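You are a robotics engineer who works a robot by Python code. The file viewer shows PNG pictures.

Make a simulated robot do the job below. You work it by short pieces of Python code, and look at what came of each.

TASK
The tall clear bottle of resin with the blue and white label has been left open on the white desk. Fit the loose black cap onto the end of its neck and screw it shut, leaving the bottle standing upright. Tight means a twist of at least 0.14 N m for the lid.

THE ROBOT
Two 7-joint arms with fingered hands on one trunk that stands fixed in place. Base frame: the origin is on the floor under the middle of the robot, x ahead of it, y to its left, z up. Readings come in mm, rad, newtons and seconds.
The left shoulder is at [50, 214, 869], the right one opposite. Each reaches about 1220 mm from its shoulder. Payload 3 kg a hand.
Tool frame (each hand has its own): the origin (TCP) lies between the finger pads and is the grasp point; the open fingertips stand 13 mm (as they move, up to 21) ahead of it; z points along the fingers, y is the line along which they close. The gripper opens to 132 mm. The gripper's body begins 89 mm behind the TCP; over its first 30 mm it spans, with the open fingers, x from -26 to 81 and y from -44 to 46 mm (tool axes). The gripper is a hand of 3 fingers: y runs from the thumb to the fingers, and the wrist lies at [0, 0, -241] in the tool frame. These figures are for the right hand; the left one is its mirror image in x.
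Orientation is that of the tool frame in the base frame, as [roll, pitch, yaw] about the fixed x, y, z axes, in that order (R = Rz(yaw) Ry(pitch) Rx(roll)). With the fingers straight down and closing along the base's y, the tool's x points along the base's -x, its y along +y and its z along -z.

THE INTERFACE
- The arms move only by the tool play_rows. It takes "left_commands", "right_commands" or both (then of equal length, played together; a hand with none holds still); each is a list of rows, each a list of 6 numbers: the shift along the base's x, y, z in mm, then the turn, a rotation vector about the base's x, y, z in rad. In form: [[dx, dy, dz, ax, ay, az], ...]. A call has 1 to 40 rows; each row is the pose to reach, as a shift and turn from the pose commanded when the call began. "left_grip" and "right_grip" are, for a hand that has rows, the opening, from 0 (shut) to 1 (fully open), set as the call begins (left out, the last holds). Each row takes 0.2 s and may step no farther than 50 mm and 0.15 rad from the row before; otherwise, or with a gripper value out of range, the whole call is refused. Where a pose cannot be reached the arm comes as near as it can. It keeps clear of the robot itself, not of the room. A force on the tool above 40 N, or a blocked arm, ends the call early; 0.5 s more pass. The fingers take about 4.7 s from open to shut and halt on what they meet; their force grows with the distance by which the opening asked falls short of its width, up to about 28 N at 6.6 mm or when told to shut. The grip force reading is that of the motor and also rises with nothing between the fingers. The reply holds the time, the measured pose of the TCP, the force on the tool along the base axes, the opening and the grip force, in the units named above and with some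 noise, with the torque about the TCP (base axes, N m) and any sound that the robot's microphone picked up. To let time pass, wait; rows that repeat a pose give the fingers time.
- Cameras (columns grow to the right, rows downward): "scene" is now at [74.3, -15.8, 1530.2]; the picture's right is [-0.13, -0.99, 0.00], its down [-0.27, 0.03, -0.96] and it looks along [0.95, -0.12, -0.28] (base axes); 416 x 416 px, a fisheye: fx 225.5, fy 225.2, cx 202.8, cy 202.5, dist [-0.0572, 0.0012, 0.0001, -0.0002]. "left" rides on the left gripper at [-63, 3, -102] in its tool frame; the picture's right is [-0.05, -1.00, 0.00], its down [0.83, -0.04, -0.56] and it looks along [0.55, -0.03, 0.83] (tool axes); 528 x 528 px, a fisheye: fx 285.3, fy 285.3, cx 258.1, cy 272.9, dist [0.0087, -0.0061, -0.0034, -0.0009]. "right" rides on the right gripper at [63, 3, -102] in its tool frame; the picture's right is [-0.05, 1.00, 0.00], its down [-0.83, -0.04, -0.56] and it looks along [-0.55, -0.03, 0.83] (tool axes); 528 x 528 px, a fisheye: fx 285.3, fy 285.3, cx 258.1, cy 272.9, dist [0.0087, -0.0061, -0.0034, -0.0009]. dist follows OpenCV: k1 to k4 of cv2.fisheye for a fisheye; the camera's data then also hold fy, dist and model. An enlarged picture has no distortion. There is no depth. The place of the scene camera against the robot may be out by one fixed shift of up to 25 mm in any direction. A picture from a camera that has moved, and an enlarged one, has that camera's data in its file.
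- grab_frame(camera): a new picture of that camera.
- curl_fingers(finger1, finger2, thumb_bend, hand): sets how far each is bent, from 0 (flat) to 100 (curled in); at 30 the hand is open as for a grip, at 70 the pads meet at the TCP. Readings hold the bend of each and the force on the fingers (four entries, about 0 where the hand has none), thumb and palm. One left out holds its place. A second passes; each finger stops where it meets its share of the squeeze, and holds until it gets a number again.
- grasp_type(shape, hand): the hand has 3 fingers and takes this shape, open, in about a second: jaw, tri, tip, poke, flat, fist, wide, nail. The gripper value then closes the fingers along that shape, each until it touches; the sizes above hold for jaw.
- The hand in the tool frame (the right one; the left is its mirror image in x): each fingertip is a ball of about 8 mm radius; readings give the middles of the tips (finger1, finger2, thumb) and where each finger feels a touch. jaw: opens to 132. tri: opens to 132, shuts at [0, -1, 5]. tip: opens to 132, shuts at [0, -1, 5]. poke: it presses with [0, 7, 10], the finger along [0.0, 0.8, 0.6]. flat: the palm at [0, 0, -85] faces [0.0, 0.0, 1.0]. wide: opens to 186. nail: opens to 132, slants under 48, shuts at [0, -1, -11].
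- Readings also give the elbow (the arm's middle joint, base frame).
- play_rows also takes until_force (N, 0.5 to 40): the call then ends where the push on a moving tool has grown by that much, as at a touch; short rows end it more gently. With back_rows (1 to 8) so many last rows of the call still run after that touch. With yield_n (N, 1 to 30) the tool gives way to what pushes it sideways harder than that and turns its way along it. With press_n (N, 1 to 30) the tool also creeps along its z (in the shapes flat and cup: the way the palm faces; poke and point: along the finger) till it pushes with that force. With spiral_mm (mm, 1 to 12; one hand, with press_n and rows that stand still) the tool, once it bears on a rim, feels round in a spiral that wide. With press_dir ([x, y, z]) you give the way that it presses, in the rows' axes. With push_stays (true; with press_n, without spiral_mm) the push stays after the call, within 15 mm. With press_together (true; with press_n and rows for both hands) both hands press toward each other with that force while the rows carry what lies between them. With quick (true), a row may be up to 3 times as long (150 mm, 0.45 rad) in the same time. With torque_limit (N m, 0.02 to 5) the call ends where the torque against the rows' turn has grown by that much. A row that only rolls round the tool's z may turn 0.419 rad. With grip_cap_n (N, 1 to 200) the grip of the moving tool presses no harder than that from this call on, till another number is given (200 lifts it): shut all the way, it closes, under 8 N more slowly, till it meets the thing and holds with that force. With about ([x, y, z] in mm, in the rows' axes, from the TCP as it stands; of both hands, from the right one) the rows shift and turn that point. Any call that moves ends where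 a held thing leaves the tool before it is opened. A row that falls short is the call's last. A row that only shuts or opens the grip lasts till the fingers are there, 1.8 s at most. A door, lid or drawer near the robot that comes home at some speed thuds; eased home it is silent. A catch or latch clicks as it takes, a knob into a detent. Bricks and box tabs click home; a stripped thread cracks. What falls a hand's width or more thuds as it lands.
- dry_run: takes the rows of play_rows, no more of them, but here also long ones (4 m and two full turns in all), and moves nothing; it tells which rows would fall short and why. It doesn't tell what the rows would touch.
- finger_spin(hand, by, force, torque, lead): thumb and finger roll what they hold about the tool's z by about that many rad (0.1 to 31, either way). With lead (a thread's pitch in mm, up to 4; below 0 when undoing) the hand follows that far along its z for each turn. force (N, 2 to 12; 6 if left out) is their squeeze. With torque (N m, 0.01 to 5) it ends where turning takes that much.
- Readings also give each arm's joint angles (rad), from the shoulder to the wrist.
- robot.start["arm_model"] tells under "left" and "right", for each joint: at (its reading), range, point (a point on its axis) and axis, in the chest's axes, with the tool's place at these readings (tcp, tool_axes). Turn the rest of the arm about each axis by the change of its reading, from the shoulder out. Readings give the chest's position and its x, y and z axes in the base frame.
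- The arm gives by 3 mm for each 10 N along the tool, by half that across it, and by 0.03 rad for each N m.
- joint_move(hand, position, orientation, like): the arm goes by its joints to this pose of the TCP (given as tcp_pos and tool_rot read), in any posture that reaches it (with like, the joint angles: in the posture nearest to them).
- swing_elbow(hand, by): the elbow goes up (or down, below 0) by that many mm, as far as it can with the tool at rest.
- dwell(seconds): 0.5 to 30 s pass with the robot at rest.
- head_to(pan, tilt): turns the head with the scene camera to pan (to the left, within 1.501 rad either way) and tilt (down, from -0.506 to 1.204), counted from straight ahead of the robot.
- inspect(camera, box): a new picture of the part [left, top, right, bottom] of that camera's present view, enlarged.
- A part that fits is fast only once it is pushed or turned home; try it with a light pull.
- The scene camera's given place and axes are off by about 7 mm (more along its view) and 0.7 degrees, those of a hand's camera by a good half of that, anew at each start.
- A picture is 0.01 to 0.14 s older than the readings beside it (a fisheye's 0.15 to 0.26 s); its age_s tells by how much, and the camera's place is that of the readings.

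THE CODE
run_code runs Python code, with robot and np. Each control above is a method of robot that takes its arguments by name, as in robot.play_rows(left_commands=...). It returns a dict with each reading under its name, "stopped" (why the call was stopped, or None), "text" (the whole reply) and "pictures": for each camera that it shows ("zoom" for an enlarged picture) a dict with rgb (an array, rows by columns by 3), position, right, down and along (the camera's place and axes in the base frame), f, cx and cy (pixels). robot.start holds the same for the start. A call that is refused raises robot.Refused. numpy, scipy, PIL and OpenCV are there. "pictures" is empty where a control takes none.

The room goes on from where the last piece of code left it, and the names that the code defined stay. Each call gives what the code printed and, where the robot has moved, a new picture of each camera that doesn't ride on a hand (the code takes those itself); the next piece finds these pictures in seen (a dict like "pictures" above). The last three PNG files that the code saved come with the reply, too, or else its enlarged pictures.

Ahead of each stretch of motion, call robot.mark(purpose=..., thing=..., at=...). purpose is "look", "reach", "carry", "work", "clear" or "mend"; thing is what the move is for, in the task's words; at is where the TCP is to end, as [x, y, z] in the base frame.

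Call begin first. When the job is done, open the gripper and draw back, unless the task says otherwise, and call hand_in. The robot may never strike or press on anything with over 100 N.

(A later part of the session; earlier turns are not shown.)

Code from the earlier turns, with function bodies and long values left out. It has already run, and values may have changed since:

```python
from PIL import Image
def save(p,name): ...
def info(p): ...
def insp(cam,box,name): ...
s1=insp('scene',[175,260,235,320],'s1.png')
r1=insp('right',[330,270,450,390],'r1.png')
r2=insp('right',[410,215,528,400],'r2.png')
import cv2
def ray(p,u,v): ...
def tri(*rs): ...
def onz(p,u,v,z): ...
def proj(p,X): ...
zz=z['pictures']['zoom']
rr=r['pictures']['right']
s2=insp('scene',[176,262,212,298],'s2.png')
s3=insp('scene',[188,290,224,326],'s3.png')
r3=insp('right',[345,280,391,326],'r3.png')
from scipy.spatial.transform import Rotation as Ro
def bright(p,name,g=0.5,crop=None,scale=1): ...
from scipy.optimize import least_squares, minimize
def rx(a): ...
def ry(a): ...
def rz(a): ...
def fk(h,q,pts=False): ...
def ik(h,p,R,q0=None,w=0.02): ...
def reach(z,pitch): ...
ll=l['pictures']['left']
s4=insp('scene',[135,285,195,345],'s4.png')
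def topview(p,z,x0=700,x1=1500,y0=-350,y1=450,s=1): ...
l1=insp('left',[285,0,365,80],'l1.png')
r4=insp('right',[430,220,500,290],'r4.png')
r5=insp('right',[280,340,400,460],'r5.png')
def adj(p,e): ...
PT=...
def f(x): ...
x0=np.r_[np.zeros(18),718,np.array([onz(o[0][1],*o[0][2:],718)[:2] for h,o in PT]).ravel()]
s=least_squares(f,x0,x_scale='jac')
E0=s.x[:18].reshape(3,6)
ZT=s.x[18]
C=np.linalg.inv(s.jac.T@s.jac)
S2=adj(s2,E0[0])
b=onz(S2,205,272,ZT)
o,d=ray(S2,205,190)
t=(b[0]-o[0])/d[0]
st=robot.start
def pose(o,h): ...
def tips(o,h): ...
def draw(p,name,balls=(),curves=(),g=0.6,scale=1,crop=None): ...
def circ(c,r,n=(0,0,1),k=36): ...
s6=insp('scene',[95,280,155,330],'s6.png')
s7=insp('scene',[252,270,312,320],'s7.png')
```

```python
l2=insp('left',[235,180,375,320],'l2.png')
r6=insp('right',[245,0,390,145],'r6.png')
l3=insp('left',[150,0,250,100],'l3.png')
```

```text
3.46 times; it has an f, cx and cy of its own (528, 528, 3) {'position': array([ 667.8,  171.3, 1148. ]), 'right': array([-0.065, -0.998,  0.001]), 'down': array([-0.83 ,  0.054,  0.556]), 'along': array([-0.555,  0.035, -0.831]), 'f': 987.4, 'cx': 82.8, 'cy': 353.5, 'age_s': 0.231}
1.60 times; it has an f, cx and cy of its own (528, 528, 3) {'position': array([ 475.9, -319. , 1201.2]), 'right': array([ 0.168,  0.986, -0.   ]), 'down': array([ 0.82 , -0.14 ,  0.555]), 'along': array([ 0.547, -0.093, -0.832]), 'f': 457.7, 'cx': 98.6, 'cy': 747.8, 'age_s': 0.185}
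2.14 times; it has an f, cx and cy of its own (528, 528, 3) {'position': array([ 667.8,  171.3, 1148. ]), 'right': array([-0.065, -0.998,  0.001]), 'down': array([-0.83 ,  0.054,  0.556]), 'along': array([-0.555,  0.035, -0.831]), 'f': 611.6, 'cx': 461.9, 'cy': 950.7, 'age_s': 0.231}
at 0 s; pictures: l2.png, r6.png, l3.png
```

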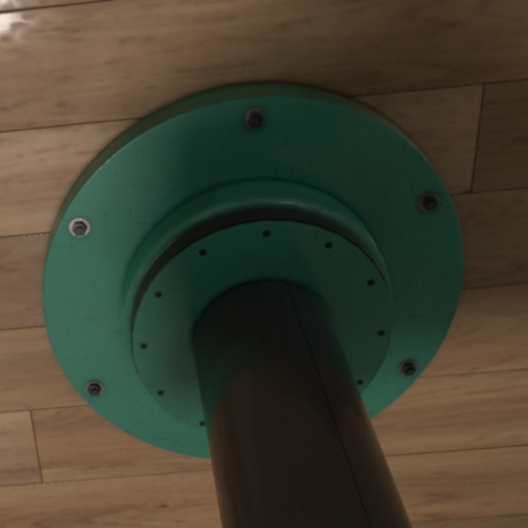

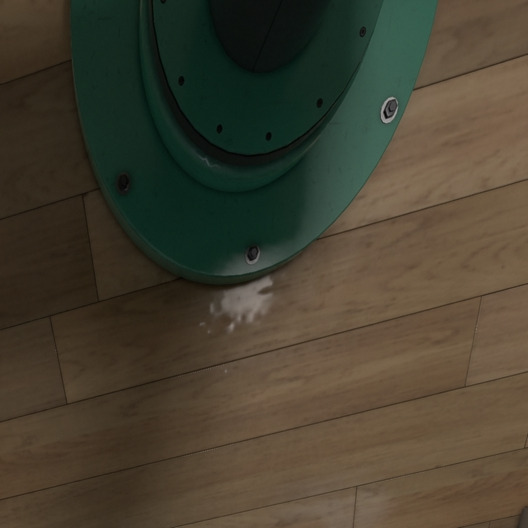

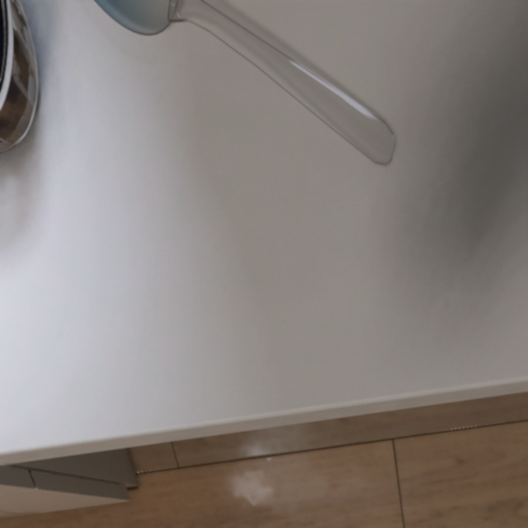

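```python
TL=tips(st,'left');TR=tips(st,'right')
KN=[(0,s6,80,210,TL[1],2),(0,s6,101.5,179,TL[0],3),(0,s6,344,192.5,TL[2],2),
    (0,s7,50,171.5,TR[1],3),(0,s7,61.5,201.5,TR[0],2),(0,s7,316,183.5,TR[2],2),
    (1,ll,96,223.5,TL[0],2),(1,ll,105.5,268,TL[1],2),(1,ll,417.5,262.5,TL[2],2),
    (2,rr,403,228,TR[0],2),(2,rr,395,271,TR[1],2),(2,rr,100,265,TR[2],2)]
BO=[(1,l2,255,118.5,0),(1,l2,79,228,60),(1,l2,429,202.5,-60),(1,l2,94,389,120),(1,l2,408.5,369,-120),(2,r6,253,253.5,0),(2,r6,390.5,107.5,60),(2,r6,124,182,-60)]
FL=[[(1,l2,483,84),(2,r6,99,301)],[(1,l2,471,191),(2,r6,82,195)]]
PT2=PT+[(0,[(0,s6,263.5,208),(2,r4,481,393)])]
def f(x):
    E=x[:18].reshape(3,6); zt,rb,hb=x[18:21]; F=x[21:25].reshape(2,2); XY=x[25:].reshape(-1,2); r_=[]
    for (h,obs),xy in zip(PT2,XY):
        for c,p,u,v in obs: r_+=list((proj(adj(p,E[c]),[*xy,zt+h])[0]-[u,v])/1.2)
    for c,p,u,v,X,sg in KN: r_+=list((proj(adj(p,E[c]),X)[0]-[u,v])/sg)
    for c,p,u,v,a in BO: r_+=list((proj(adj(p,E[c]),[rb*np.cos(np.radians(a)),rb*np.sin(np.radians(a)),hb])[0]-[u,v])/1)
    for obs,xy in zip(FL,F):
        for c,p,u,v in obs: r_+=list((proj(adj(p,E[c]),[*xy,0])[0]-[u,v])/1)
    sig=np.array([[13]*3+[.009]*3,[3]*3+[.005]*3,[3]*3+[.005]*3])
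    return np.r_[r_,(E/sig).ravel()]
x0=np.r_[np.zeros(18),740,240,40,300,-200,200,-200,np.array([onz(o[0][1],*o[0][2:],740)[:2] for h,o in PT2]).ravel()]
s=least_squares(f,x0,x_scale='jac'); E0=s.x[:18].reshape(3,6); ZT=s.x[18]
C=np.linalg.inv(s.jac.T@s.jac)
print(E0,s.x[18:21],np.sqrt(C[18,18]),s.x[25:].reshape(-1,2),np.sqrt(np.diag(C))[25:],s.fun.round(1))
S2=adj(s2,E0[0])
b=onz(S2,205,272,ZT); print('bottle',b, onz(adj(r1,E0[2]),176,305,ZT))
o,d=ray(S2,204.5,140); t=(b[0]-o[0])/d[0]; print('top',o+t*d-[0,0,ZT], 'scale',t*(d@S2['along'])/S2['f'])
print(np.hypot(b[0]-50,b[1]+214),np.hypot(b[0]-50,b[1]-214))
pl,Rl=pose(st,'left'); pr,Rr=pose(st,'right')
def side(h,p,pitch):
    sy=214 if h=='left' else -214
    az=np.arctan2(p[1]-sy,p[0]-50); zt=np.array([np.cos(az)*np.cos(pitch),np.sin(az)*np.cos(pitch),-np.sin(pitch)])
    y=np.array([-np.sin(az),np.cos(az),0]); return np.c_[np.cross(y,zt),y,zt]
def row(p0,R0,p,R): return [*(np.array(p)-p0),*Ro.from_matrix(R@R0.T).as_rotvec()]
for rad in (1055,1062,1068,1074,1080):
    u=(b[:2]-[50,214]); u/=np.linalg.norm(u); p=np.r_[[50,214]+u*rad,ZT+58]
    print(rad,robot.dry_run(left_commands=[row(pl,Rl,p,side('left',p,np.radians(12)))])['text'])
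```

```text
[[-9.033 12.523 11.856 -0.012  0.003 -0.02 ]
 [-2.121  0.42  -1.982 -0.002 -0.001 -0.009]
 [-1.214  7.519  3.95  -0.004  0.002 -0.005]] [759.033 245.653  49.479] 1.2102757687132404 [[ 758.956  104.978]
 [ 780.091   80.215]
 [ 757.089   45.4  ]
 [1154.634 -180.928]
 [1226.966 -218.491]
 [1266.162 -157.165]
 [1351.388 -274.396]
 [1085.603 -146.633]
 [1029.398 -106.556]
 [ 869.644 -151.677]
 [ 737.722 -292.81 ]
 [ 887.001  226.076]] [0.879 0.703 0.923 0.716 0.873 0.702 2.23  1.357 2.557 1.49  2.698 1.53  3.199 1.736 1.948 1.237 1.738 1.14  1.13  0.764 1.929 1.712 1.327 1.145] [-1.2 -0.3 -0.5 -0.3 -1.2 -1.  -1.1 -0.6 -1.4  0.1 -2.2 -0.5 -0.2 -1.2  1.5  0.1  1.5 -0.3 -0.3  0.9 -0.2  0.8 -0.2  0.2 -0.2  0.2  0.3  0.4  0.3
  0.5 -0.4 -0.2 -0.5 -0.3 -0.4  0.1 -0.4  0.  -0.4 -0.2 -0.4 -0.3  3.7 -0.9  1.6  0.1  0.3  0.9  0.3  1.   0.8  0.5  0.4  0.4 -0.4  0.7 -0.6  0.1
 -0.6 -0.2  0.   0.5  0.5  0.7 -1.1 -0.3  0.3  0.2  0.8  0.9  0.  -1.   0.6  0.1 -0.2  0.  -1.1  1.2  0.5  0.1  0.5 -1.   0.2  0.8 -0.9 -0.2 -1.2
  0.5 -0.2 -0.4  1.1  1.7 -0.7 -1.2  0.3 -0.2  0.4 -0.4  0.5  0.1  0.6 -0.1 -0.7  1.   0.9 -1.4  0.3 -2.3 -0.7  0.1 -0.7 -0.4 -0.2 -1.7 -0.4  2.5
  1.3 -0.7  0.4 -0.9]
bottle [1055.3 -107.1  759. ] [1057.  -105.7  759. ]
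top [1055.3   -106.707  114.387] scale 0.7349365995515323
1010.967704726516 1055.3356338151384
1055 every row is in reach
left fingertips at the last pose, as now bent (base frame): [[1084.0, -38.0, 827.0], [1079.0, -37.0, 803.0], [1035.0, -179.0, 815.0]]
1062 every row is in reach
left fingertips at the last pose, as now bent (base frame): [[1090.0, -40.0, 827.0], [1086.0, -39.0, 803.0], [1042.0, -181.0, 815.0]]
1068 every row is in reach
left fingertips at the last pose, as now bent (base frame): [[1096.0, -42.0, 827.0], [1091.0, -41.0, 803.0], [1048.0, -183.0, 815.0]]
1074 every row is in reach
left fingertips at the last pose, as now bent (base frame): [[1102.0, -44.0, 827.0], [1097.0, -42.0, 803.0], [1053.0, -185.0, 815.0]]
1080 every row is in reach
left fingertips at the last pose, as now bent (base frame): [[1108.0, -46.0, 827.0], [1103.0, -44.0, 803.0], [1059.0, -187.0, 815.0]]
at 0 s; pictures: scene
```

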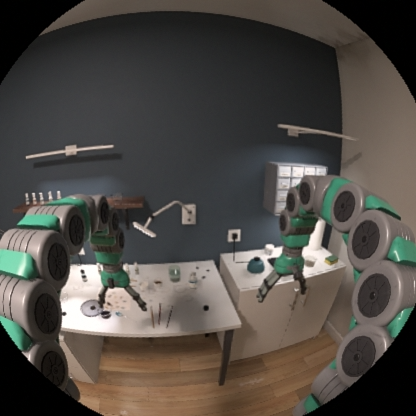

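```python
last=st
def ease(n): 
    t=np.arange(1,n+1)/n; return t*t*(3-2*t)
def path(p0,R0,p1,R1,n,ctrl=()):
    rv=Ro.from_matrix(R1@R0.T).as_rotvec(); rows=[]
    for s_ in ease(n):
        P=[np.array(a,float) for a in (p0,*ctrl,p1)]
        while len(P)>1: P=[(1-s_)*a+s_*b for a,b in zip(P,P[1:])]
        rows.append([float(v) for v in (*(P[0]-p0),*(rv*s_))])
    return rows
def rep(o,hs=('left','right')):
    print('t',o['time_s'],'stopped',o['stopped'])
    for h in hs: print(h,o[h+'_tcp_pos'],o[h+'_tool_rot'],'F',o[h+'_wrist_force'],'T',o[h+'_wrist_torque'],'w',o[h+'_grip_width'],o[h+'_grasp_force'],o[h+'_finger forces'],o[h+'_fingertips'],o[h+'_joint angles'])
    known=set(st.keys())
    for k in o:
        if k not in known: print(k,o[k])
B0=np.array([1056,-106.5,ZT]); G=B0+[0,0,45]
RG=side('left',G,np.radians(15))
pre=G-100*RG[:,2]+[0,0,5]
rows=path(pl,Rl,pre,RG,20,[pre-130*RG[:,2]+[0,0,30]])
d=robot.dry_run(left_commands=rows); print(d['text'])
if d['text'].startswith('every row'):
    robot.mark(purpose='reach',thing='tall clear bottle of resin',at=[float(v) for v in G])
    last=robot.play_rows(left_commands=rows,left_grip=0.68); rep(last); print(last['pictures'].keys())
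    la=robot.grab_frame(camera='left')['pictures']['left']; save(la,'la.png')
    oa=last
```

```text
every row is in reach
left fingertips at the last pose, as now bent (base frame): [[993.0, -8.0, 844.0], [987.0, -7.0, 821.0], [944.0, -149.0, 833.0]]
t 4.5 stopped None
left [962.5, -75.9, 832.3] [3.138, 1.302, 2.834] F [-0.3, 0.8, 0.1] T [0.02, 0.02, -0.01] w 88.9 0.0 [0.0, 0.1, 0.1, 0.1, 0.0, 0.0] [[-11.8, 52.6, 5.9], [12.3, 53.3, 6.1], [-0.3, -53.9, 4.3]] [-0.276, 0.41, -0.031, 0.309, 0.042, -0.211, 1.564]
right [537.3, -329.8, 1100.1] [3.141, -0.001, 3.026] F [-0.8, -0.3, 1.2] T [0.02, 0.01, 0.01] w 132.2 0.0 [0.0, 0.0, 0.0, 0.1, 0.1, 0.0] [[12.3, 74.4, 4.7], [-11.3, 74.2, 4.9], [-0.6, -75.1, 4.6]] [0.038, 0.086, 0.14, 0.33, -0.272, 0.52, -1.562]
left joints allow a turn about the tool's z of [4.538, -1.396]
dict_keys([])
at 4 s; pictures: scene, la.png
```

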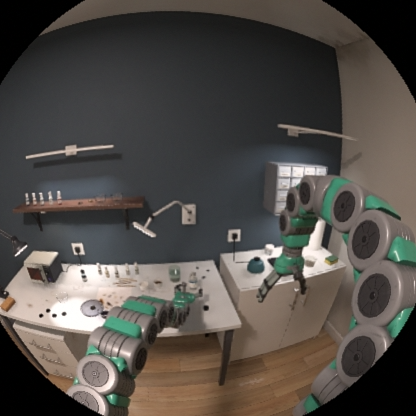

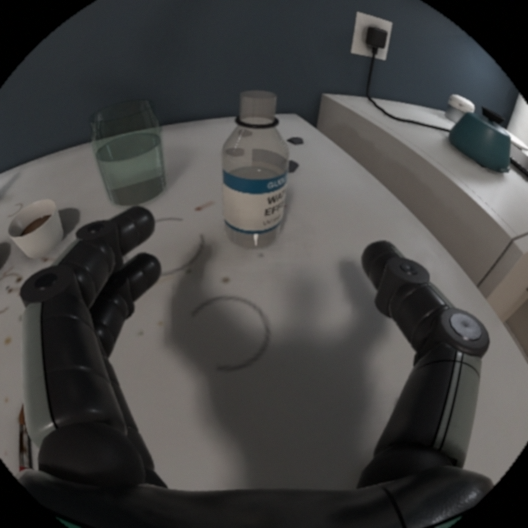

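```python
# hand camera corrections in tool frame
ET={'left':np.r_[Rl.T@E0[1][:3],Rl.T@E0[1][3:]],'right':np.r_[Rr.T@E0[2][:3],Rr.T@E0[2][3:]]}
def hadj(p,o,h):
    R=pose(o,h)[1]; return adj(p,np.r_[R@ET[h][:3],R@ET[h][3:]])
lb=insp('left',[170,80,345,255],'lb.png')
LB=hadj(lb,oa,'left')
def bottle(B): return [circ(B+[0,0,h_],r_) for h_,r_ in ((1,23),(72,23),(96,14),(114.5,11))]
draw(LB,'lb.png',curves=bottle(B0),scale=2,g=0.8)
lc=insp('left',[225,80,290,145],'lc.png')
print(last['text'])
```

```text
2.40 times; it has an f, cx and cy of its own (528, 528, 3) {'position': array([884.3, -49.3, 920. ]), 'right': array([-0.286, -0.957,  0.048]), 'down': array([-0.732,  0.186, -0.656]), 'along': array([ 0.619, -0.223, -0.753]), 'f': 685.2, 'cx': 265.8, 'cy': 570.7, 'age_s': 0.229}
5.71 times; it has an f, cx and cy of its own (528, 528, 3) {'position': array([884.3, -49.3, 920. ]), 'right': array([-0.286, -0.957,  0.048]), 'down': array([-0.732,  0.186, -0.656]), 'along': array([ 0.619, -0.223, -0.753]), 'f': 1629.9, 'cx': 267.9, 'cy': 1310.6, 'age_s': 0.229}
time_s: 4.5
left_tcp_pos: [962.5, -75.9, 832.3]
left_tool_rot: [3.138, 1.302, 2.834]
left_wrist_force: [-0.3, 0.8, 0.1]
left_wrist_torque: [0.02, 0.02, -0.01]
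left_grip_width: 88.9
left_grasp_force: 0.0
left_shape: jaw
left_bend: [43.0, 43.0, 44.0]
left_finger forces: [0.0, 0.1, 0.1, 0.1, 0.0, 0.0]
left_fingertips: [[-11.8, 52.6, 5.9], [12.3, 53.3, 6.1], [-0.3, -53.9, 4.3]]
left_joint angles: [-0.276, 0.41, -0.031, 0.309, 0.042, -0.211, 1.564]
left_elbow: [537.6, 57.9, 1087.5]
right_tcp_pos: [537.3, -329.8, 1100.1]
right_tool_rot: [3.141, -0.001, 3.026]
right_wrist_force: [-0.8, -0.3, 1.2]
right_wrist_torque: [0.02, 0.01, 0.01]
right_grip_width: 132.2
right_grasp_force: 0.0
right_shape: jaw
right_bend: [30.0, 30.0, 30.0]
right_finger forces: [0.0, 0.0, 0.0, 0.1, 0.1, 0.0]
right_fingertips: [[12.3, 74.4, 4.7], [-11.3, 74.2, 4.9], [-0.6, -75.1, 4.6]]
right_joint angles: [0.038, 0.086, 0.14, 0.33, -0.272, 0.52, -1.562]
right_elbow: [293.4, -301.4, 1446.0]
left joints allow a turn about the tool's z of: [4.538, -1.396]
chest position: [0.7, 0.3, 953.9]
chest axes: [[1.0, 0.0, 0.0], [0.0, 1.0, 0.0], [0.0, 0.0, 1.0]]
head pan, tilt: [-0.126, 0.279]
at 4 s; pictures: lb.png, lc.png
```

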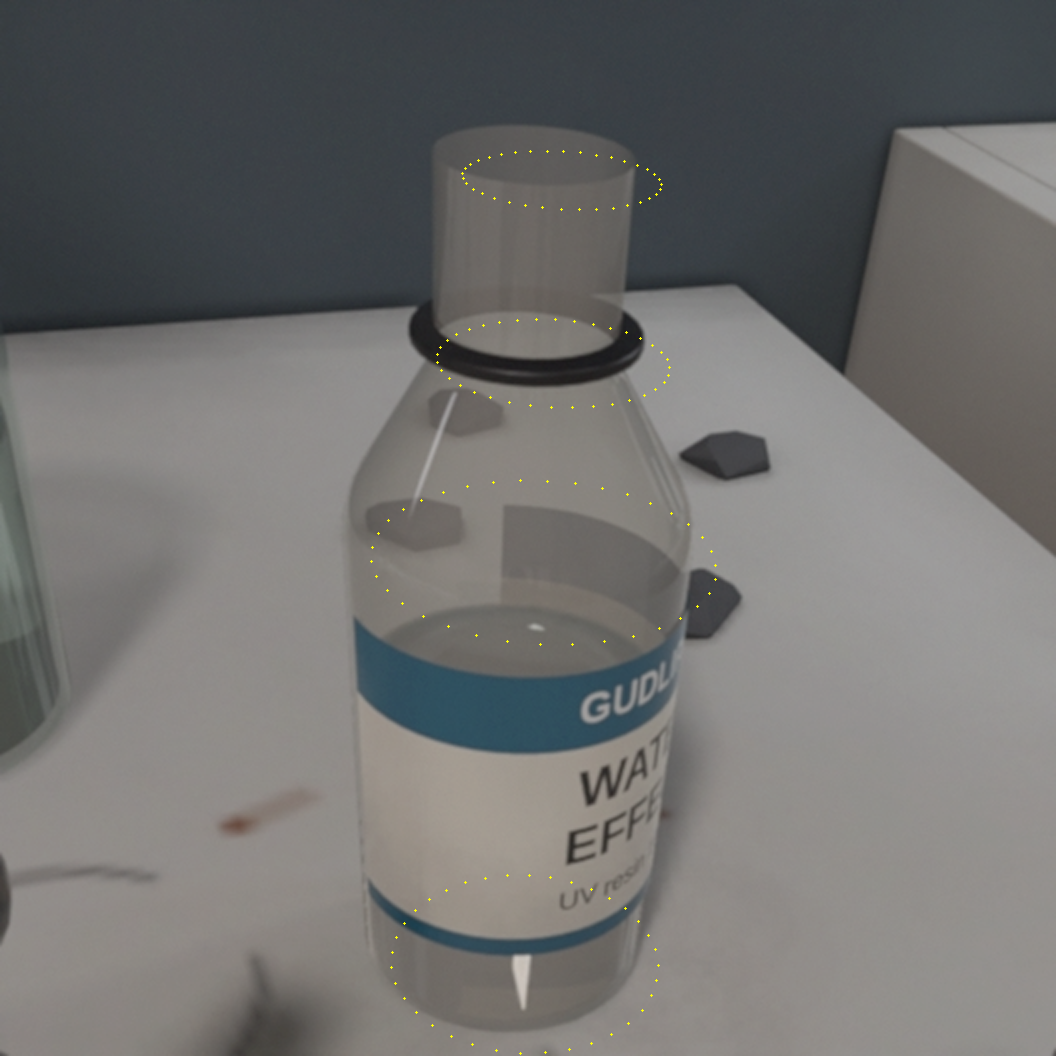

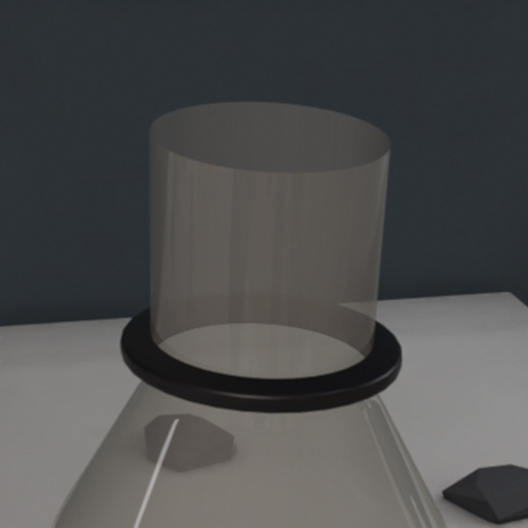

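```python
Ra=pose(oa,'left')[1]
for p in (zz,s1,s2,s3,s4,s6,s7): p['R']=np.eye(3)
for p in (ll,l1,l2,l3): p['R']=Rl
for p in (rr,r1,r2,r3,r4,r5,r6): p['R']=Rr
for p in (la,lb,lc): p['R']=Ra
def A(p,e): return adj(p,np.r_[p['R']@e[:3],p['R']@e[3:]])
PT3=[(h,list(o)) for h,o in PT2]
PT3[4][1].append((1,lb,363.5,227.5)); PT3[5][1].append((1,lb,232.5,206)); PT3[6][1].append((1,lb,367.5,142.5)); PT3[8][1].append((1,la,226,280.5))
del PT3[10]
FREE=[[(0,s2,204.5,139.5),(1,lb,266.8,77)],[(0,s2,204.7,162),(1,lb,263,168)]]
Ta=tips(oa,'left')
KN2=KN+[(1,la,137,224,Ta[0],2),(1,la,144.5,269,Ta[1],2),(1,la,380,258,Ta[2],2)]
def bundle(PT,FREE,KN):
    n=len(PT)
    def f(x):
        E=x[:18].reshape(3,6); zt,rb,hb=x[18:21]; F=x[21:25].reshape(2,2); XY=x[25:25+3*n].reshape(-1,3); FR=x[25+3*n:].reshape(-1,3); r_=[]
        for (h,obs),xy in zip(PT,XY):
            r_.append((xy[2]-zt-h)/(0.2 if h==0 else 1 if h<10 else 4))
            for c,p,u,v in obs: r_+=list((proj(A(p,E[c]),xy)[0]-[u,v])/max(0.8,p['f']/800))
        for obs,X in zip(FREE,FR):
            for c,p,u,v in obs: r_+=list((proj(A(p,E[c]),X)[0]-[u,v])/max(0.8,p['f']/800))
        for c,p,u,v,X,sg in KN: r_+=list((proj(A(p,E[c]),X)[0]-[u,v])/sg)
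        for c,p,u,v,a in BO: r_+=list((proj(A(p,E[c]),[rb*np.cos(np.radians(a)),rb*np.sin(np.radians(a)),hb])[0]-[u,v])/1.5)
        for obs,xy in zip(FL,F):
            for c,p,u,v in obs: r_+=list((proj(A(p,E[c]),[*xy,0])[0]-[u,v])/1.5)
        sig=np.array([[13]*3+[.012]*3,[4]*3+[.007]*3,[4]*3+[.007]*3])
        return np.r_[r_,(E/sig).ravel()]
    x0=np.r_[np.zeros(18),759,245,49,300,-200,200,-200,np.array([onz(o[0][1],*o[0][2:],759+h) for h,o in PT]).ravel(),np.array([tri(*[ray(p,u,v) for c,p,u,v in o])[0] for o in FREE]).ravel()]
    s=least_squares(f,x0,x_scale='jac')
    print(s.x[:18].reshape(3,6),s.x[18:21]);print(s.x[25:].reshape(-1,3).round(1));print(s.fun.round(1))
    return s.x[:18].reshape(3,6),s.x[18],s.x[25:].reshape(-1,3)
E,ZT,XX=bundle(PT3,FREE,KN2)
B0=np.r_[XX[-1][:2],ZT]; HB=XX[-2][2]-ZT; HR=XX[-1][2]-ZT; print(B0,HB,HR)
def bottle(B): return [circ(B+[0,0,h_],r_) for h_,r_ in ((3,23),(72,23),(HR,14),(HB,11))]
draw(A(lb,E[1]),'lb.png',curves=bottle(B0),scale=2,g=0.8)
draw(A(la,E[1]),'la.png',[(t,8) for t in Ta],curves=bottle(B0),scale=2,g=0.8)
```

```text
[[-5.329 -9.705 19.295  0.011  0.015 -0.001]
 [ 2.362  0.35   9.088 -0.005  0.023 -0.014]
 [-0.653  6.259 -3.515 -0.01   0.012 -0.019]] [763.156 238.777  90.022]
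[[ 747.4  113.4  768.5]
 [ 768.3   89.7  768. ]
 [ 747.8   55.9  765. ]
 [1136.3 -162.5  765. ]
 [1204.3 -199.8  768.1]
 [1236.5 -141.7  768.6]
 [1325.8 -250.8  763.2]
 [1069.9 -130.   763.2]
 [1013.8  -80.1  762.7]
 [ 864.5 -138.   781.3]
 [ 873.5  239.8  763.2]
 [1037.4  -95.9  876.1]
 [1029.6  -93.7  863.5]]
[ 2.3 -1.  -0.2 -0.8  0.7 -1.8  1.4  1.8 -1.4 -0.2 -0.4  0.3 -1.5  0.7 -1.1 -1.5 -0.3  0.4  0.4  0.1  1.  -0.1  0.4 -0.2  0.2 -0.   2.9  1.8 -1.7
 -0.9  1.3 -0.9  1.9  3.5  4.   0.3 -2.8 -0.8 -2.2  0.6  0.3  0.8 -1.1 -0.8 -0.9 -0.7  0.4 -0.   0.1 -0.8  0.1 -0.5 -2.4 -7.9  0.8 14.4 -3.8 12.5
 -7.6 -1.5  0.6 -0.9  0.3 -0.4  0.3 -1.5  2.5 -0.8  1.2  2.1  1.2 -0.2 -0.1  1.1  0.8 -0.1 -0.1  2.9  0.7  1.6  0.   0.  -0.4 -0.3 -0.  -0.4  0.3
  0.9 -1.4 -3.8 -1.5 -3.1 -0.   2.7  1.8 -0.8  0.  -1.9  0.2 -4.6 -0.5 -3.7 -0.1 -3.7  1.3 -0.1  3.1  4.5  0.5  1.7 -3.2  2.9  3.7 -2.1 -3.4 -2.
  2.1 -0.2  0.1  0.7  5.4  0.3 -4.2 -1.1 -1.7 -2.  -1.6 -1.3 -2.  -2.1 -1.3 -0.4 -0.7  1.5  0.9  1.2 -0.1  0.6  0.1  2.3 -0.7  3.3 -2.  -0.2  1.6
 -0.9 -1.4  1.7 -2.7]
[1029.601  -93.689  763.156] 112.94538987433702 100.34393254252075
at 4 s; pictures: lb.png, la.png
```

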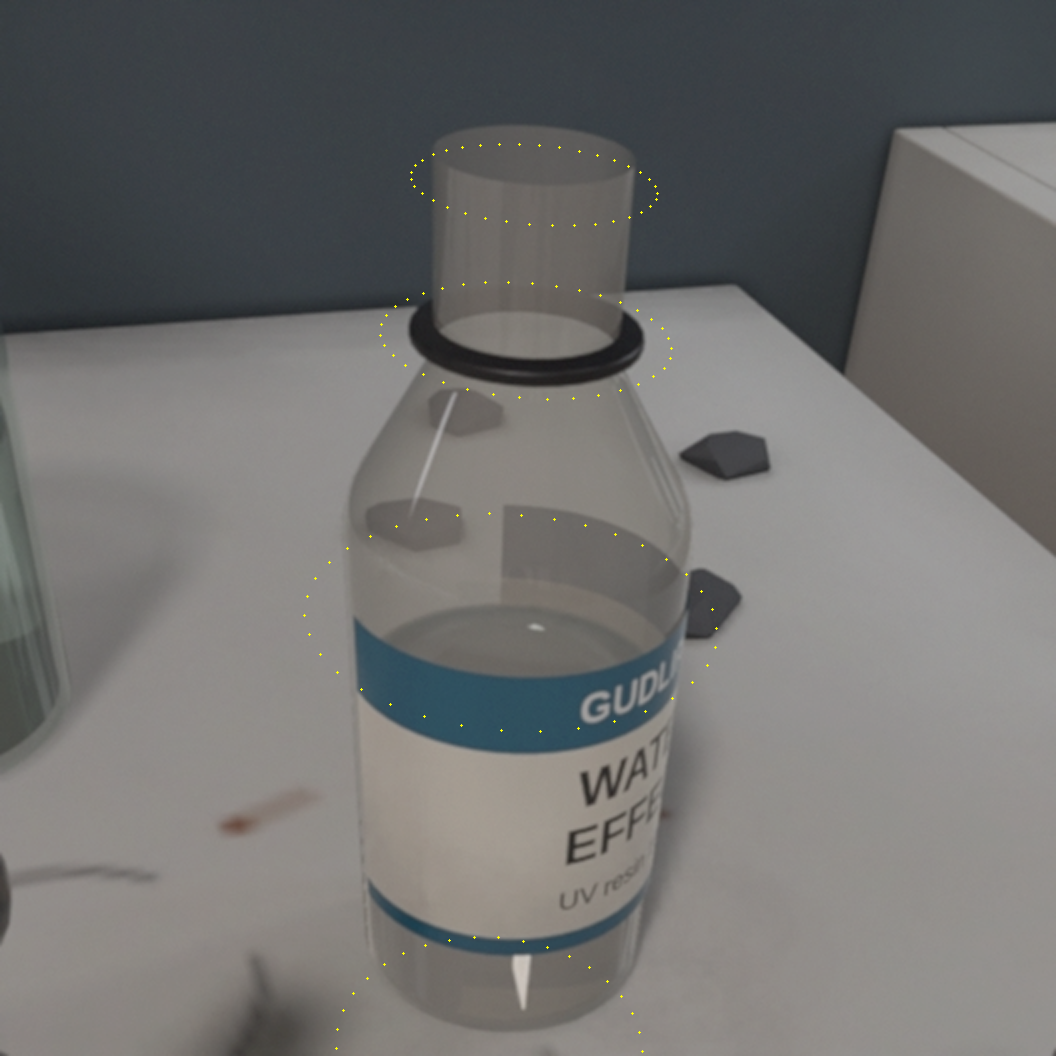

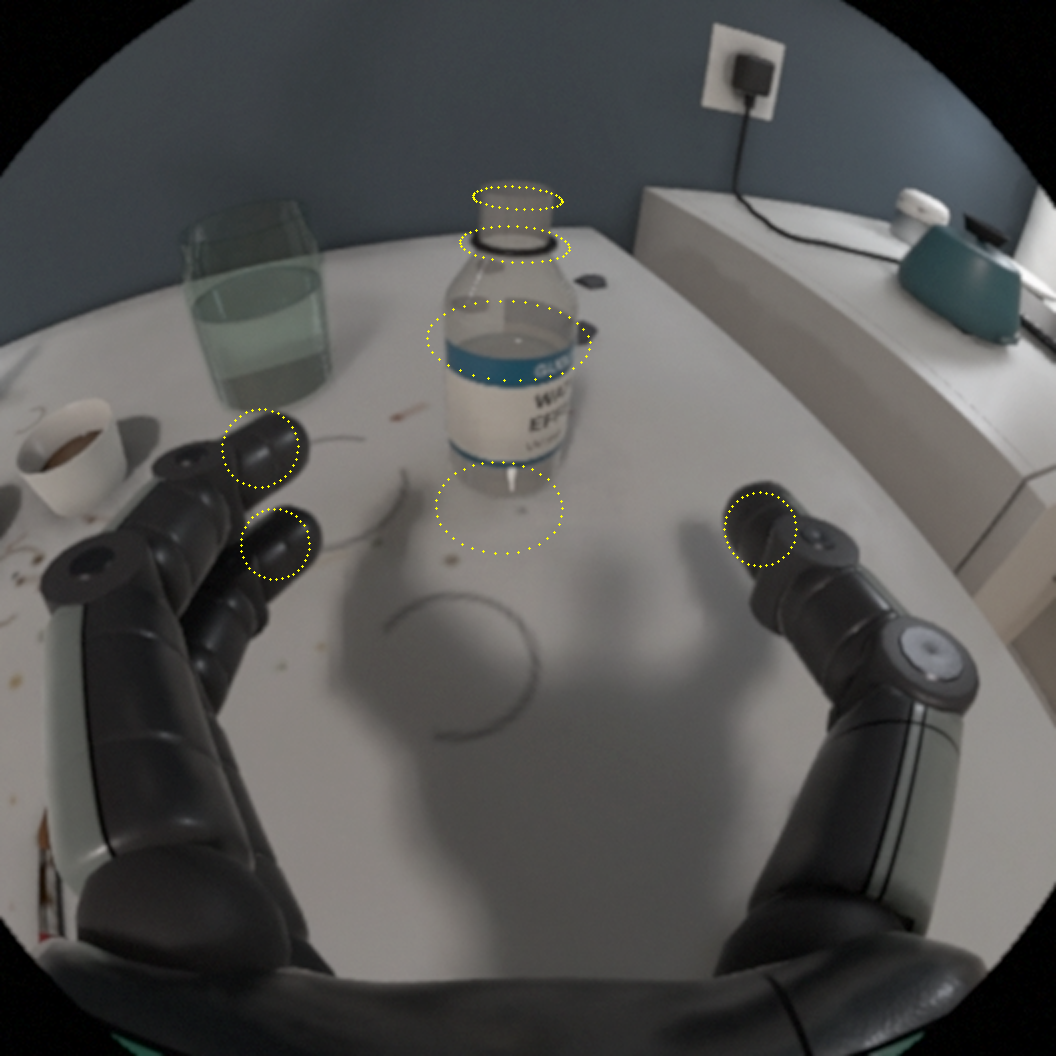

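```python
PT3[8][1][-1]=(1,la,261,255)
E,ZT,XX=bundle(PT3,FREE,KN2)
B0=np.r_[XX[-2:].mean(0)[:2],ZT]; HB=XX[-2][2]-ZT; HR=XX[-1][2]-ZT; print(B0,HB,HR)
draw(A(lb,E[1]),'lb.png',curves=bottle(B0),scale=2,g=0.8)
draw(A(r1,E[2]),'r1.png',curves=bottle(B0),scale=2,g=0.8,crop=(80,250,280,450))
draw(A(s2,E[0]),'s2.png',curves=bottle(B0),scale=3,g=0.8,crop=(130,110,290,310))
```

```text
[[-12.022   6.644   9.203  -0.007  -0.002  -0.014]
 [  3.209   0.618   2.634   0.002  -0.001   0.007]
 [  3.22    5.816  -6.008   0.     -0.001  -0.002]] [763.231 245.625  50.73 ]
[[ 756.5  106.5  767. ]
 [ 777.4   81.9  767.3]
 [ 755.5   47.8  764.9]
 [1154.2 -176.1  765.1]
 [1227.6 -213.2  765.1]
 [1266.5 -152.   765.4]
 [1354.8 -268.3  763.3]
 [1085.3 -142.2  763.2]
 [1029.  -101.9  763.2]
 [ 874.1 -147.2  781.2]
 [ 884.7  229.7  763.2]
 [1058.9 -103.6  874. ]
 [1057.6 -103.   856.3]]
[ 0.8 -0.8 -0.4 -0.1  0.1 -0.6 -0.2  1.1 -0.6 -0.6 -0.3  0.1 -0.8 -0.2 -1.3 -0.3 -0.2  0.5 -0.2  0.7 -0.6 -0.1  0.2  0.7  0.1  0.4 -0.2  0.2  0.
  0.2 -0.   0.  -0.1  0.1  0.6  0.2  0.1  0.3 -0.1  0.2  0.1 -0.2 -0.9 -0.1  0.5  0.   0.8 -0.   0.  -0.   0.  -0.  -0.2 -0.4 -0.2  0.7 -0.2  0.7
 -0.4 -1.5  0.9 -0.   0.5  0.1  0.   0.1  1.   0.1  0.6  0.3  0.2 -0.  -0.  -0.  -0.   0.   0.   0.5  0.4  0.  -0.  -0.4 -0.3  0.1  0.3  0.4  0.4
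 -0.3 -0.5  0.1 -0.8  0.5  0.2  0.9 -1.4  0.   0.2 -0.8 -0.3  0.4  0.4 -0.4  0.3 -0.6  1.2 -1.4  0.3  0.5 -0.   0.2 -0.8  0.3  0.7 -1.  -0.2 -0.9
  0.6 -0.5 -0.4  0.4  2.  -0.5 -1.9  0.1 -0.7  0.1 -0.9  0.3 -0.6  0.4 -0.6 -0.9  0.5  0.7 -0.6 -0.2 -1.2  0.8  0.2  0.7  0.3 -0.1  1.   0.8  1.5
 -1.5  0.  -0.2 -0.2]
[1058.239 -103.325  763.231] 110.80035680402011 93.04662887526024
at 4 s; pictures: lb.png, r1.png, s2.png
```

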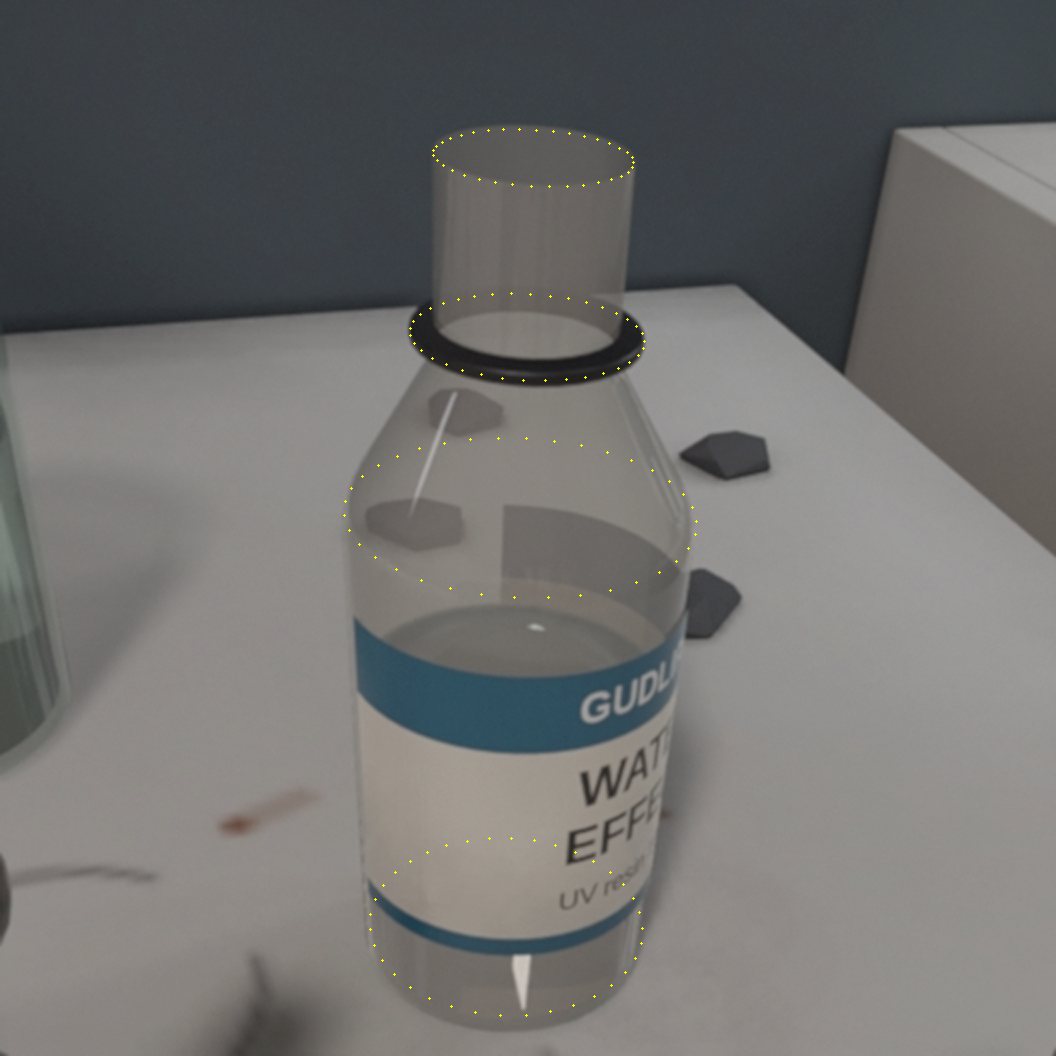

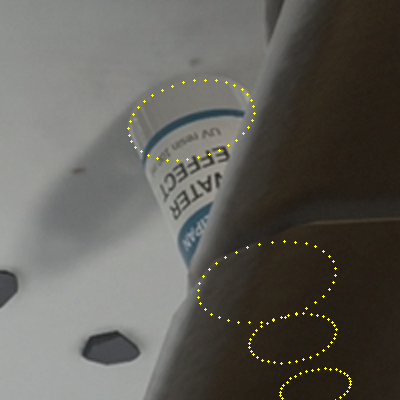

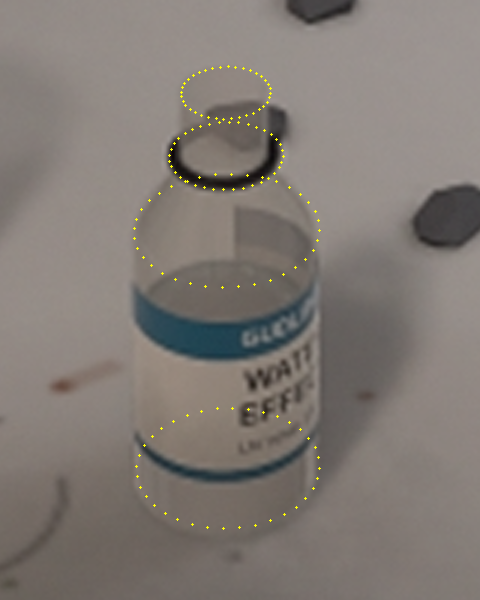

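```python
G=B0+[0,0,46]-2*RG[:,2]+0.5*RG[:,1]
cmd={'left':(pre.copy(),RG.copy()),'right':(pr.copy(),Rr.copy())}
print(pre,pose(last,'left')[0])
rows=path(pre,RG,G,RG,7)
print(robot.dry_run(left_commands=rows)['text'])
robot.mark(purpose='reach',thing='tall clear bottle of resin',at=[float(v) for v in G])
last=robot.play_rows(left_commands=rows,left_grip=0.5); rep(last,['left']); cmd['left']=(G.copy(),RG.copy()); print(G)
ob=last; ld=robot.grab_frame(camera='left')['pictures']['left']; ld['R']=pose(last,'left')[1]
draw(A(ld,E[1]),'ld.png',[(t,8) for t in tips(last,'left')],curves=bottle(B0),scale=2,g=0.8)
if last['stopped'] is None and np.linalg.norm(pose(last,'left')[0]-G)<3 and max(last['left_finger forces'])<0.5:
    last=robot.play_rows(left_commands=[[0]*6],left_grip=0,grip_cap_n=18); rep(last,['left'])
    le=robot.grab_frame(camera='left')['pictures']['left']; le['R']=pose(last,'left')[1]
    draw(A(le,E[1]),'le.png',[(t,8) for t in tips(last,'left')],curves=bottle(B0),scale=2,g=0.8)
```

```text
[963.965 -77.179 834.915] [962.5 -75.9 832.3]
every row is in reach
left fingertips at the last pose, as now bent (base frame): [[1080.0, -54.0, 819.0], [1074.0, -52.0, 796.0], [1043.0, -154.0, 808.0]]
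t 6.3 stopped None
left [1057.1, -102.1, 809.6] [3.14, 1.307, 2.838] F [0.3, 0.0, 0.4] T [0.02, 0.01, 0.01] w 66.0 0.2 [0.0, 0.0, 0.0, 0.0, 0.0, 0.0] [[-12.0, 40.7, 4.6], [11.9, 40.7, 5.1], [0.3, -42.0, 4.0]] [-0.281, 0.541, -0.016, 0.099, 0.051, -0.059, 1.522]
left joints allow a turn about the tool's z of [6.283, -3.84]
[1056.551 -102.262  809.749]
t 8.2 stopped None
left [1057.0, -102.0, 809.1] [3.14, 1.305, 2.836] F [0.1, 0.2, -0.3] T [-0.02, -0.01, 0.04] w 39.5 18.6 [7.5, 8.5, 0.1, 0.0, 16.0, 0.1] [[-12.3, 26.9, 5.4], [12.1, 27.7, 5.8], [0.5, -28.6, 4.3]] [-0.283, 0.541, -0.016, 0.099, 0.051, -0.061, 1.522]
left_mean force [0.17, -0.14, -0.1]
left_touch [[-11.3, 20.9, 3.7], [11.9, 23.6, 4.1], [-0.3, -21.8, 2.5]]
right_mean force [-0.26, -0.17, -0.07]
left joints allow a turn about the tool's z of [6.283, -3.84]
at 8 s; pictures: scene, ld.png, le.png
```

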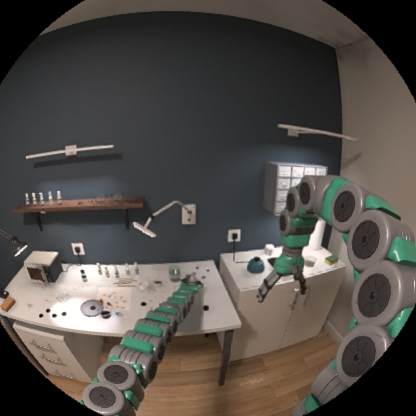

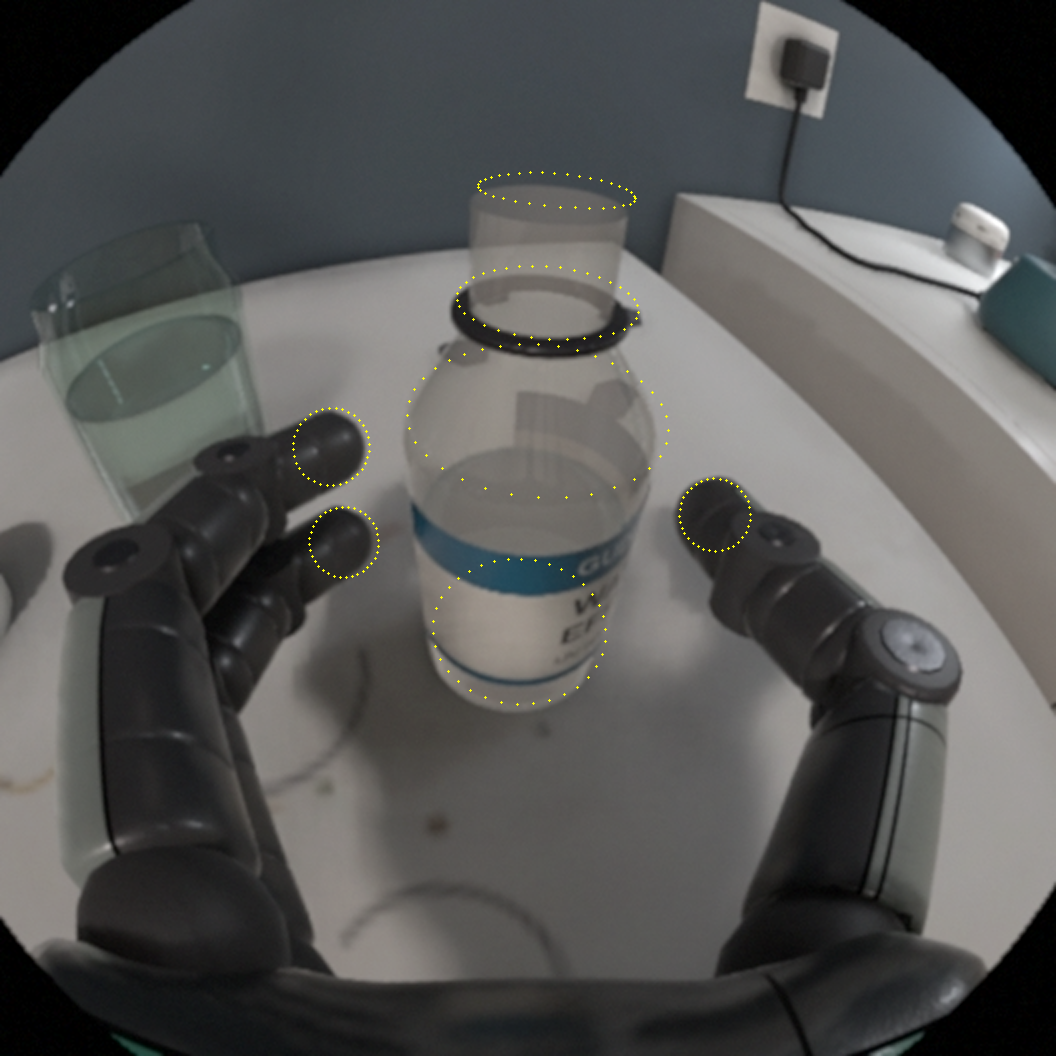

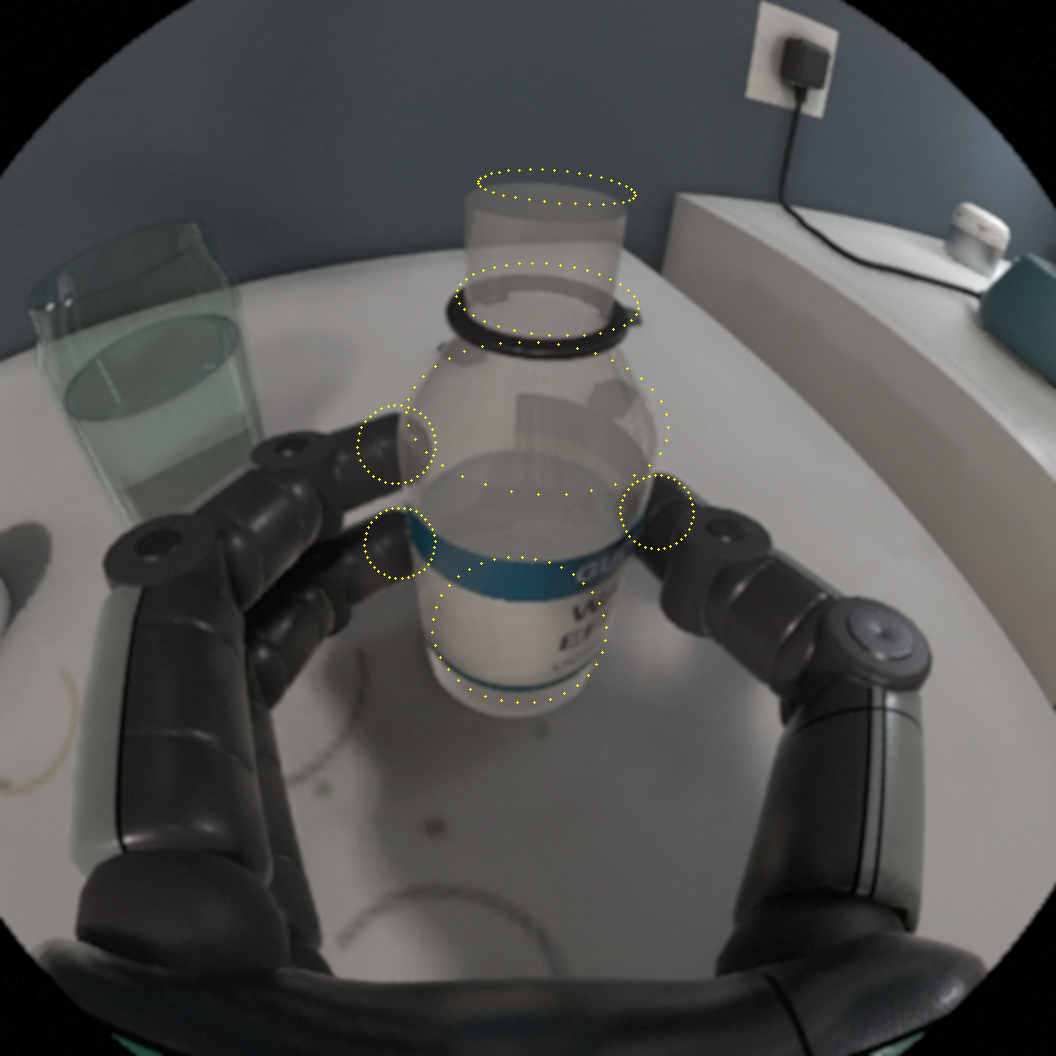

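```python
og=last; pg,Rg=pose(og,'left'); LE=A(le,E[1])
def intool(p,u,v,x,pg,Rg):
    o,d=ray(p,u,v); o=Rg.T@(o-pg); d=Rg.T@d; return (o+d*(x-o[0])/d[0]).round(1)
for u,v,x in ((156,546,-24),(105,560,-23),(292,447,-22),(875,636,-12),(930,660,-11),(722,529,-10)): print(intool(LE,u/2,v/2,x,pg,Rg))
# cap model
R3=A(r3,E[2]); S3=A(s3,E[0])
def cap(C,r_,h_): return [circ(C,r_),circ(C+[0,0,h_],r_)]
def contour(p,th,seed):
    g=np.asarray(p['rgb']).astype(float).mean(2); g=cv2.GaussianBlur(g,(0,0),1)
    n,lab=cv2.connectedComponents((g<th).astype('uint8')); m=(lab==lab[seed[1],seed[0]]).astype('uint8')
    return max(cv2.findContours(m,cv2.RETR_EXTERNAL,cv2.CHAIN_APPROX_NONE)[0],key=len)[:,0].astype(float)
print(np.asarray(r3['rgb'])[262,170:330:6].mean(1))
c3=contour(r3,42,(260,270))
def sil(p,curves,pts):
    h=cv2.convexHull(proj(p,np.vstack(curves)).astype('float32'))
    return np.array([cv2.pointPolygonTest(h,(float(u),float(v)),True) for u,v in pts])
def g(x): return sil(R3,[circ([x[0],x[1],ZT],x[2],k=120),circ([x[0],x[1],ZT+x[3]],x[2],k=120)],c3)
s=least_squares(g,[874,-147,14,18],diff_step=[1e-4,1e-3,1e-2,1e-2],loss='soft_l1'); print(s.x,np.abs(s.fun).mean())
CAP=np.r_[s.x[:2],ZT]; RC,HC=s.x[2:]
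draw(R3,'a.png',curves=cap(CAP,RC,HC),scale=3,crop=(160,170,350,360))
draw(S3,'b.png',curves=cap(CAP,RC,HC),scale=5,crop=(160,150,260,250))
```

```text
[-24.   46.1 -51.2]
[-23.   53.6 -53.3]
[-22.   39.6 -18.4]
[-12.  -48.6 -49.8]
[-11.  -57.6 -54.3]
[-10.  -33.8 -19.3]
[94.    85.333 61.667 55.333 52.    18.333 24.333 28.    25.667 21.667 25.333 13.333 13.    12.    12.667 11.333 12.333 11.    10.667 11.667 13.
 11.667 11.333 11.    76.333 74.333 73.667]
[ 875.683 -147.041   13.783   15.436] 0.3861558680211365
at 8 s; pictures: a.png, b.png
```

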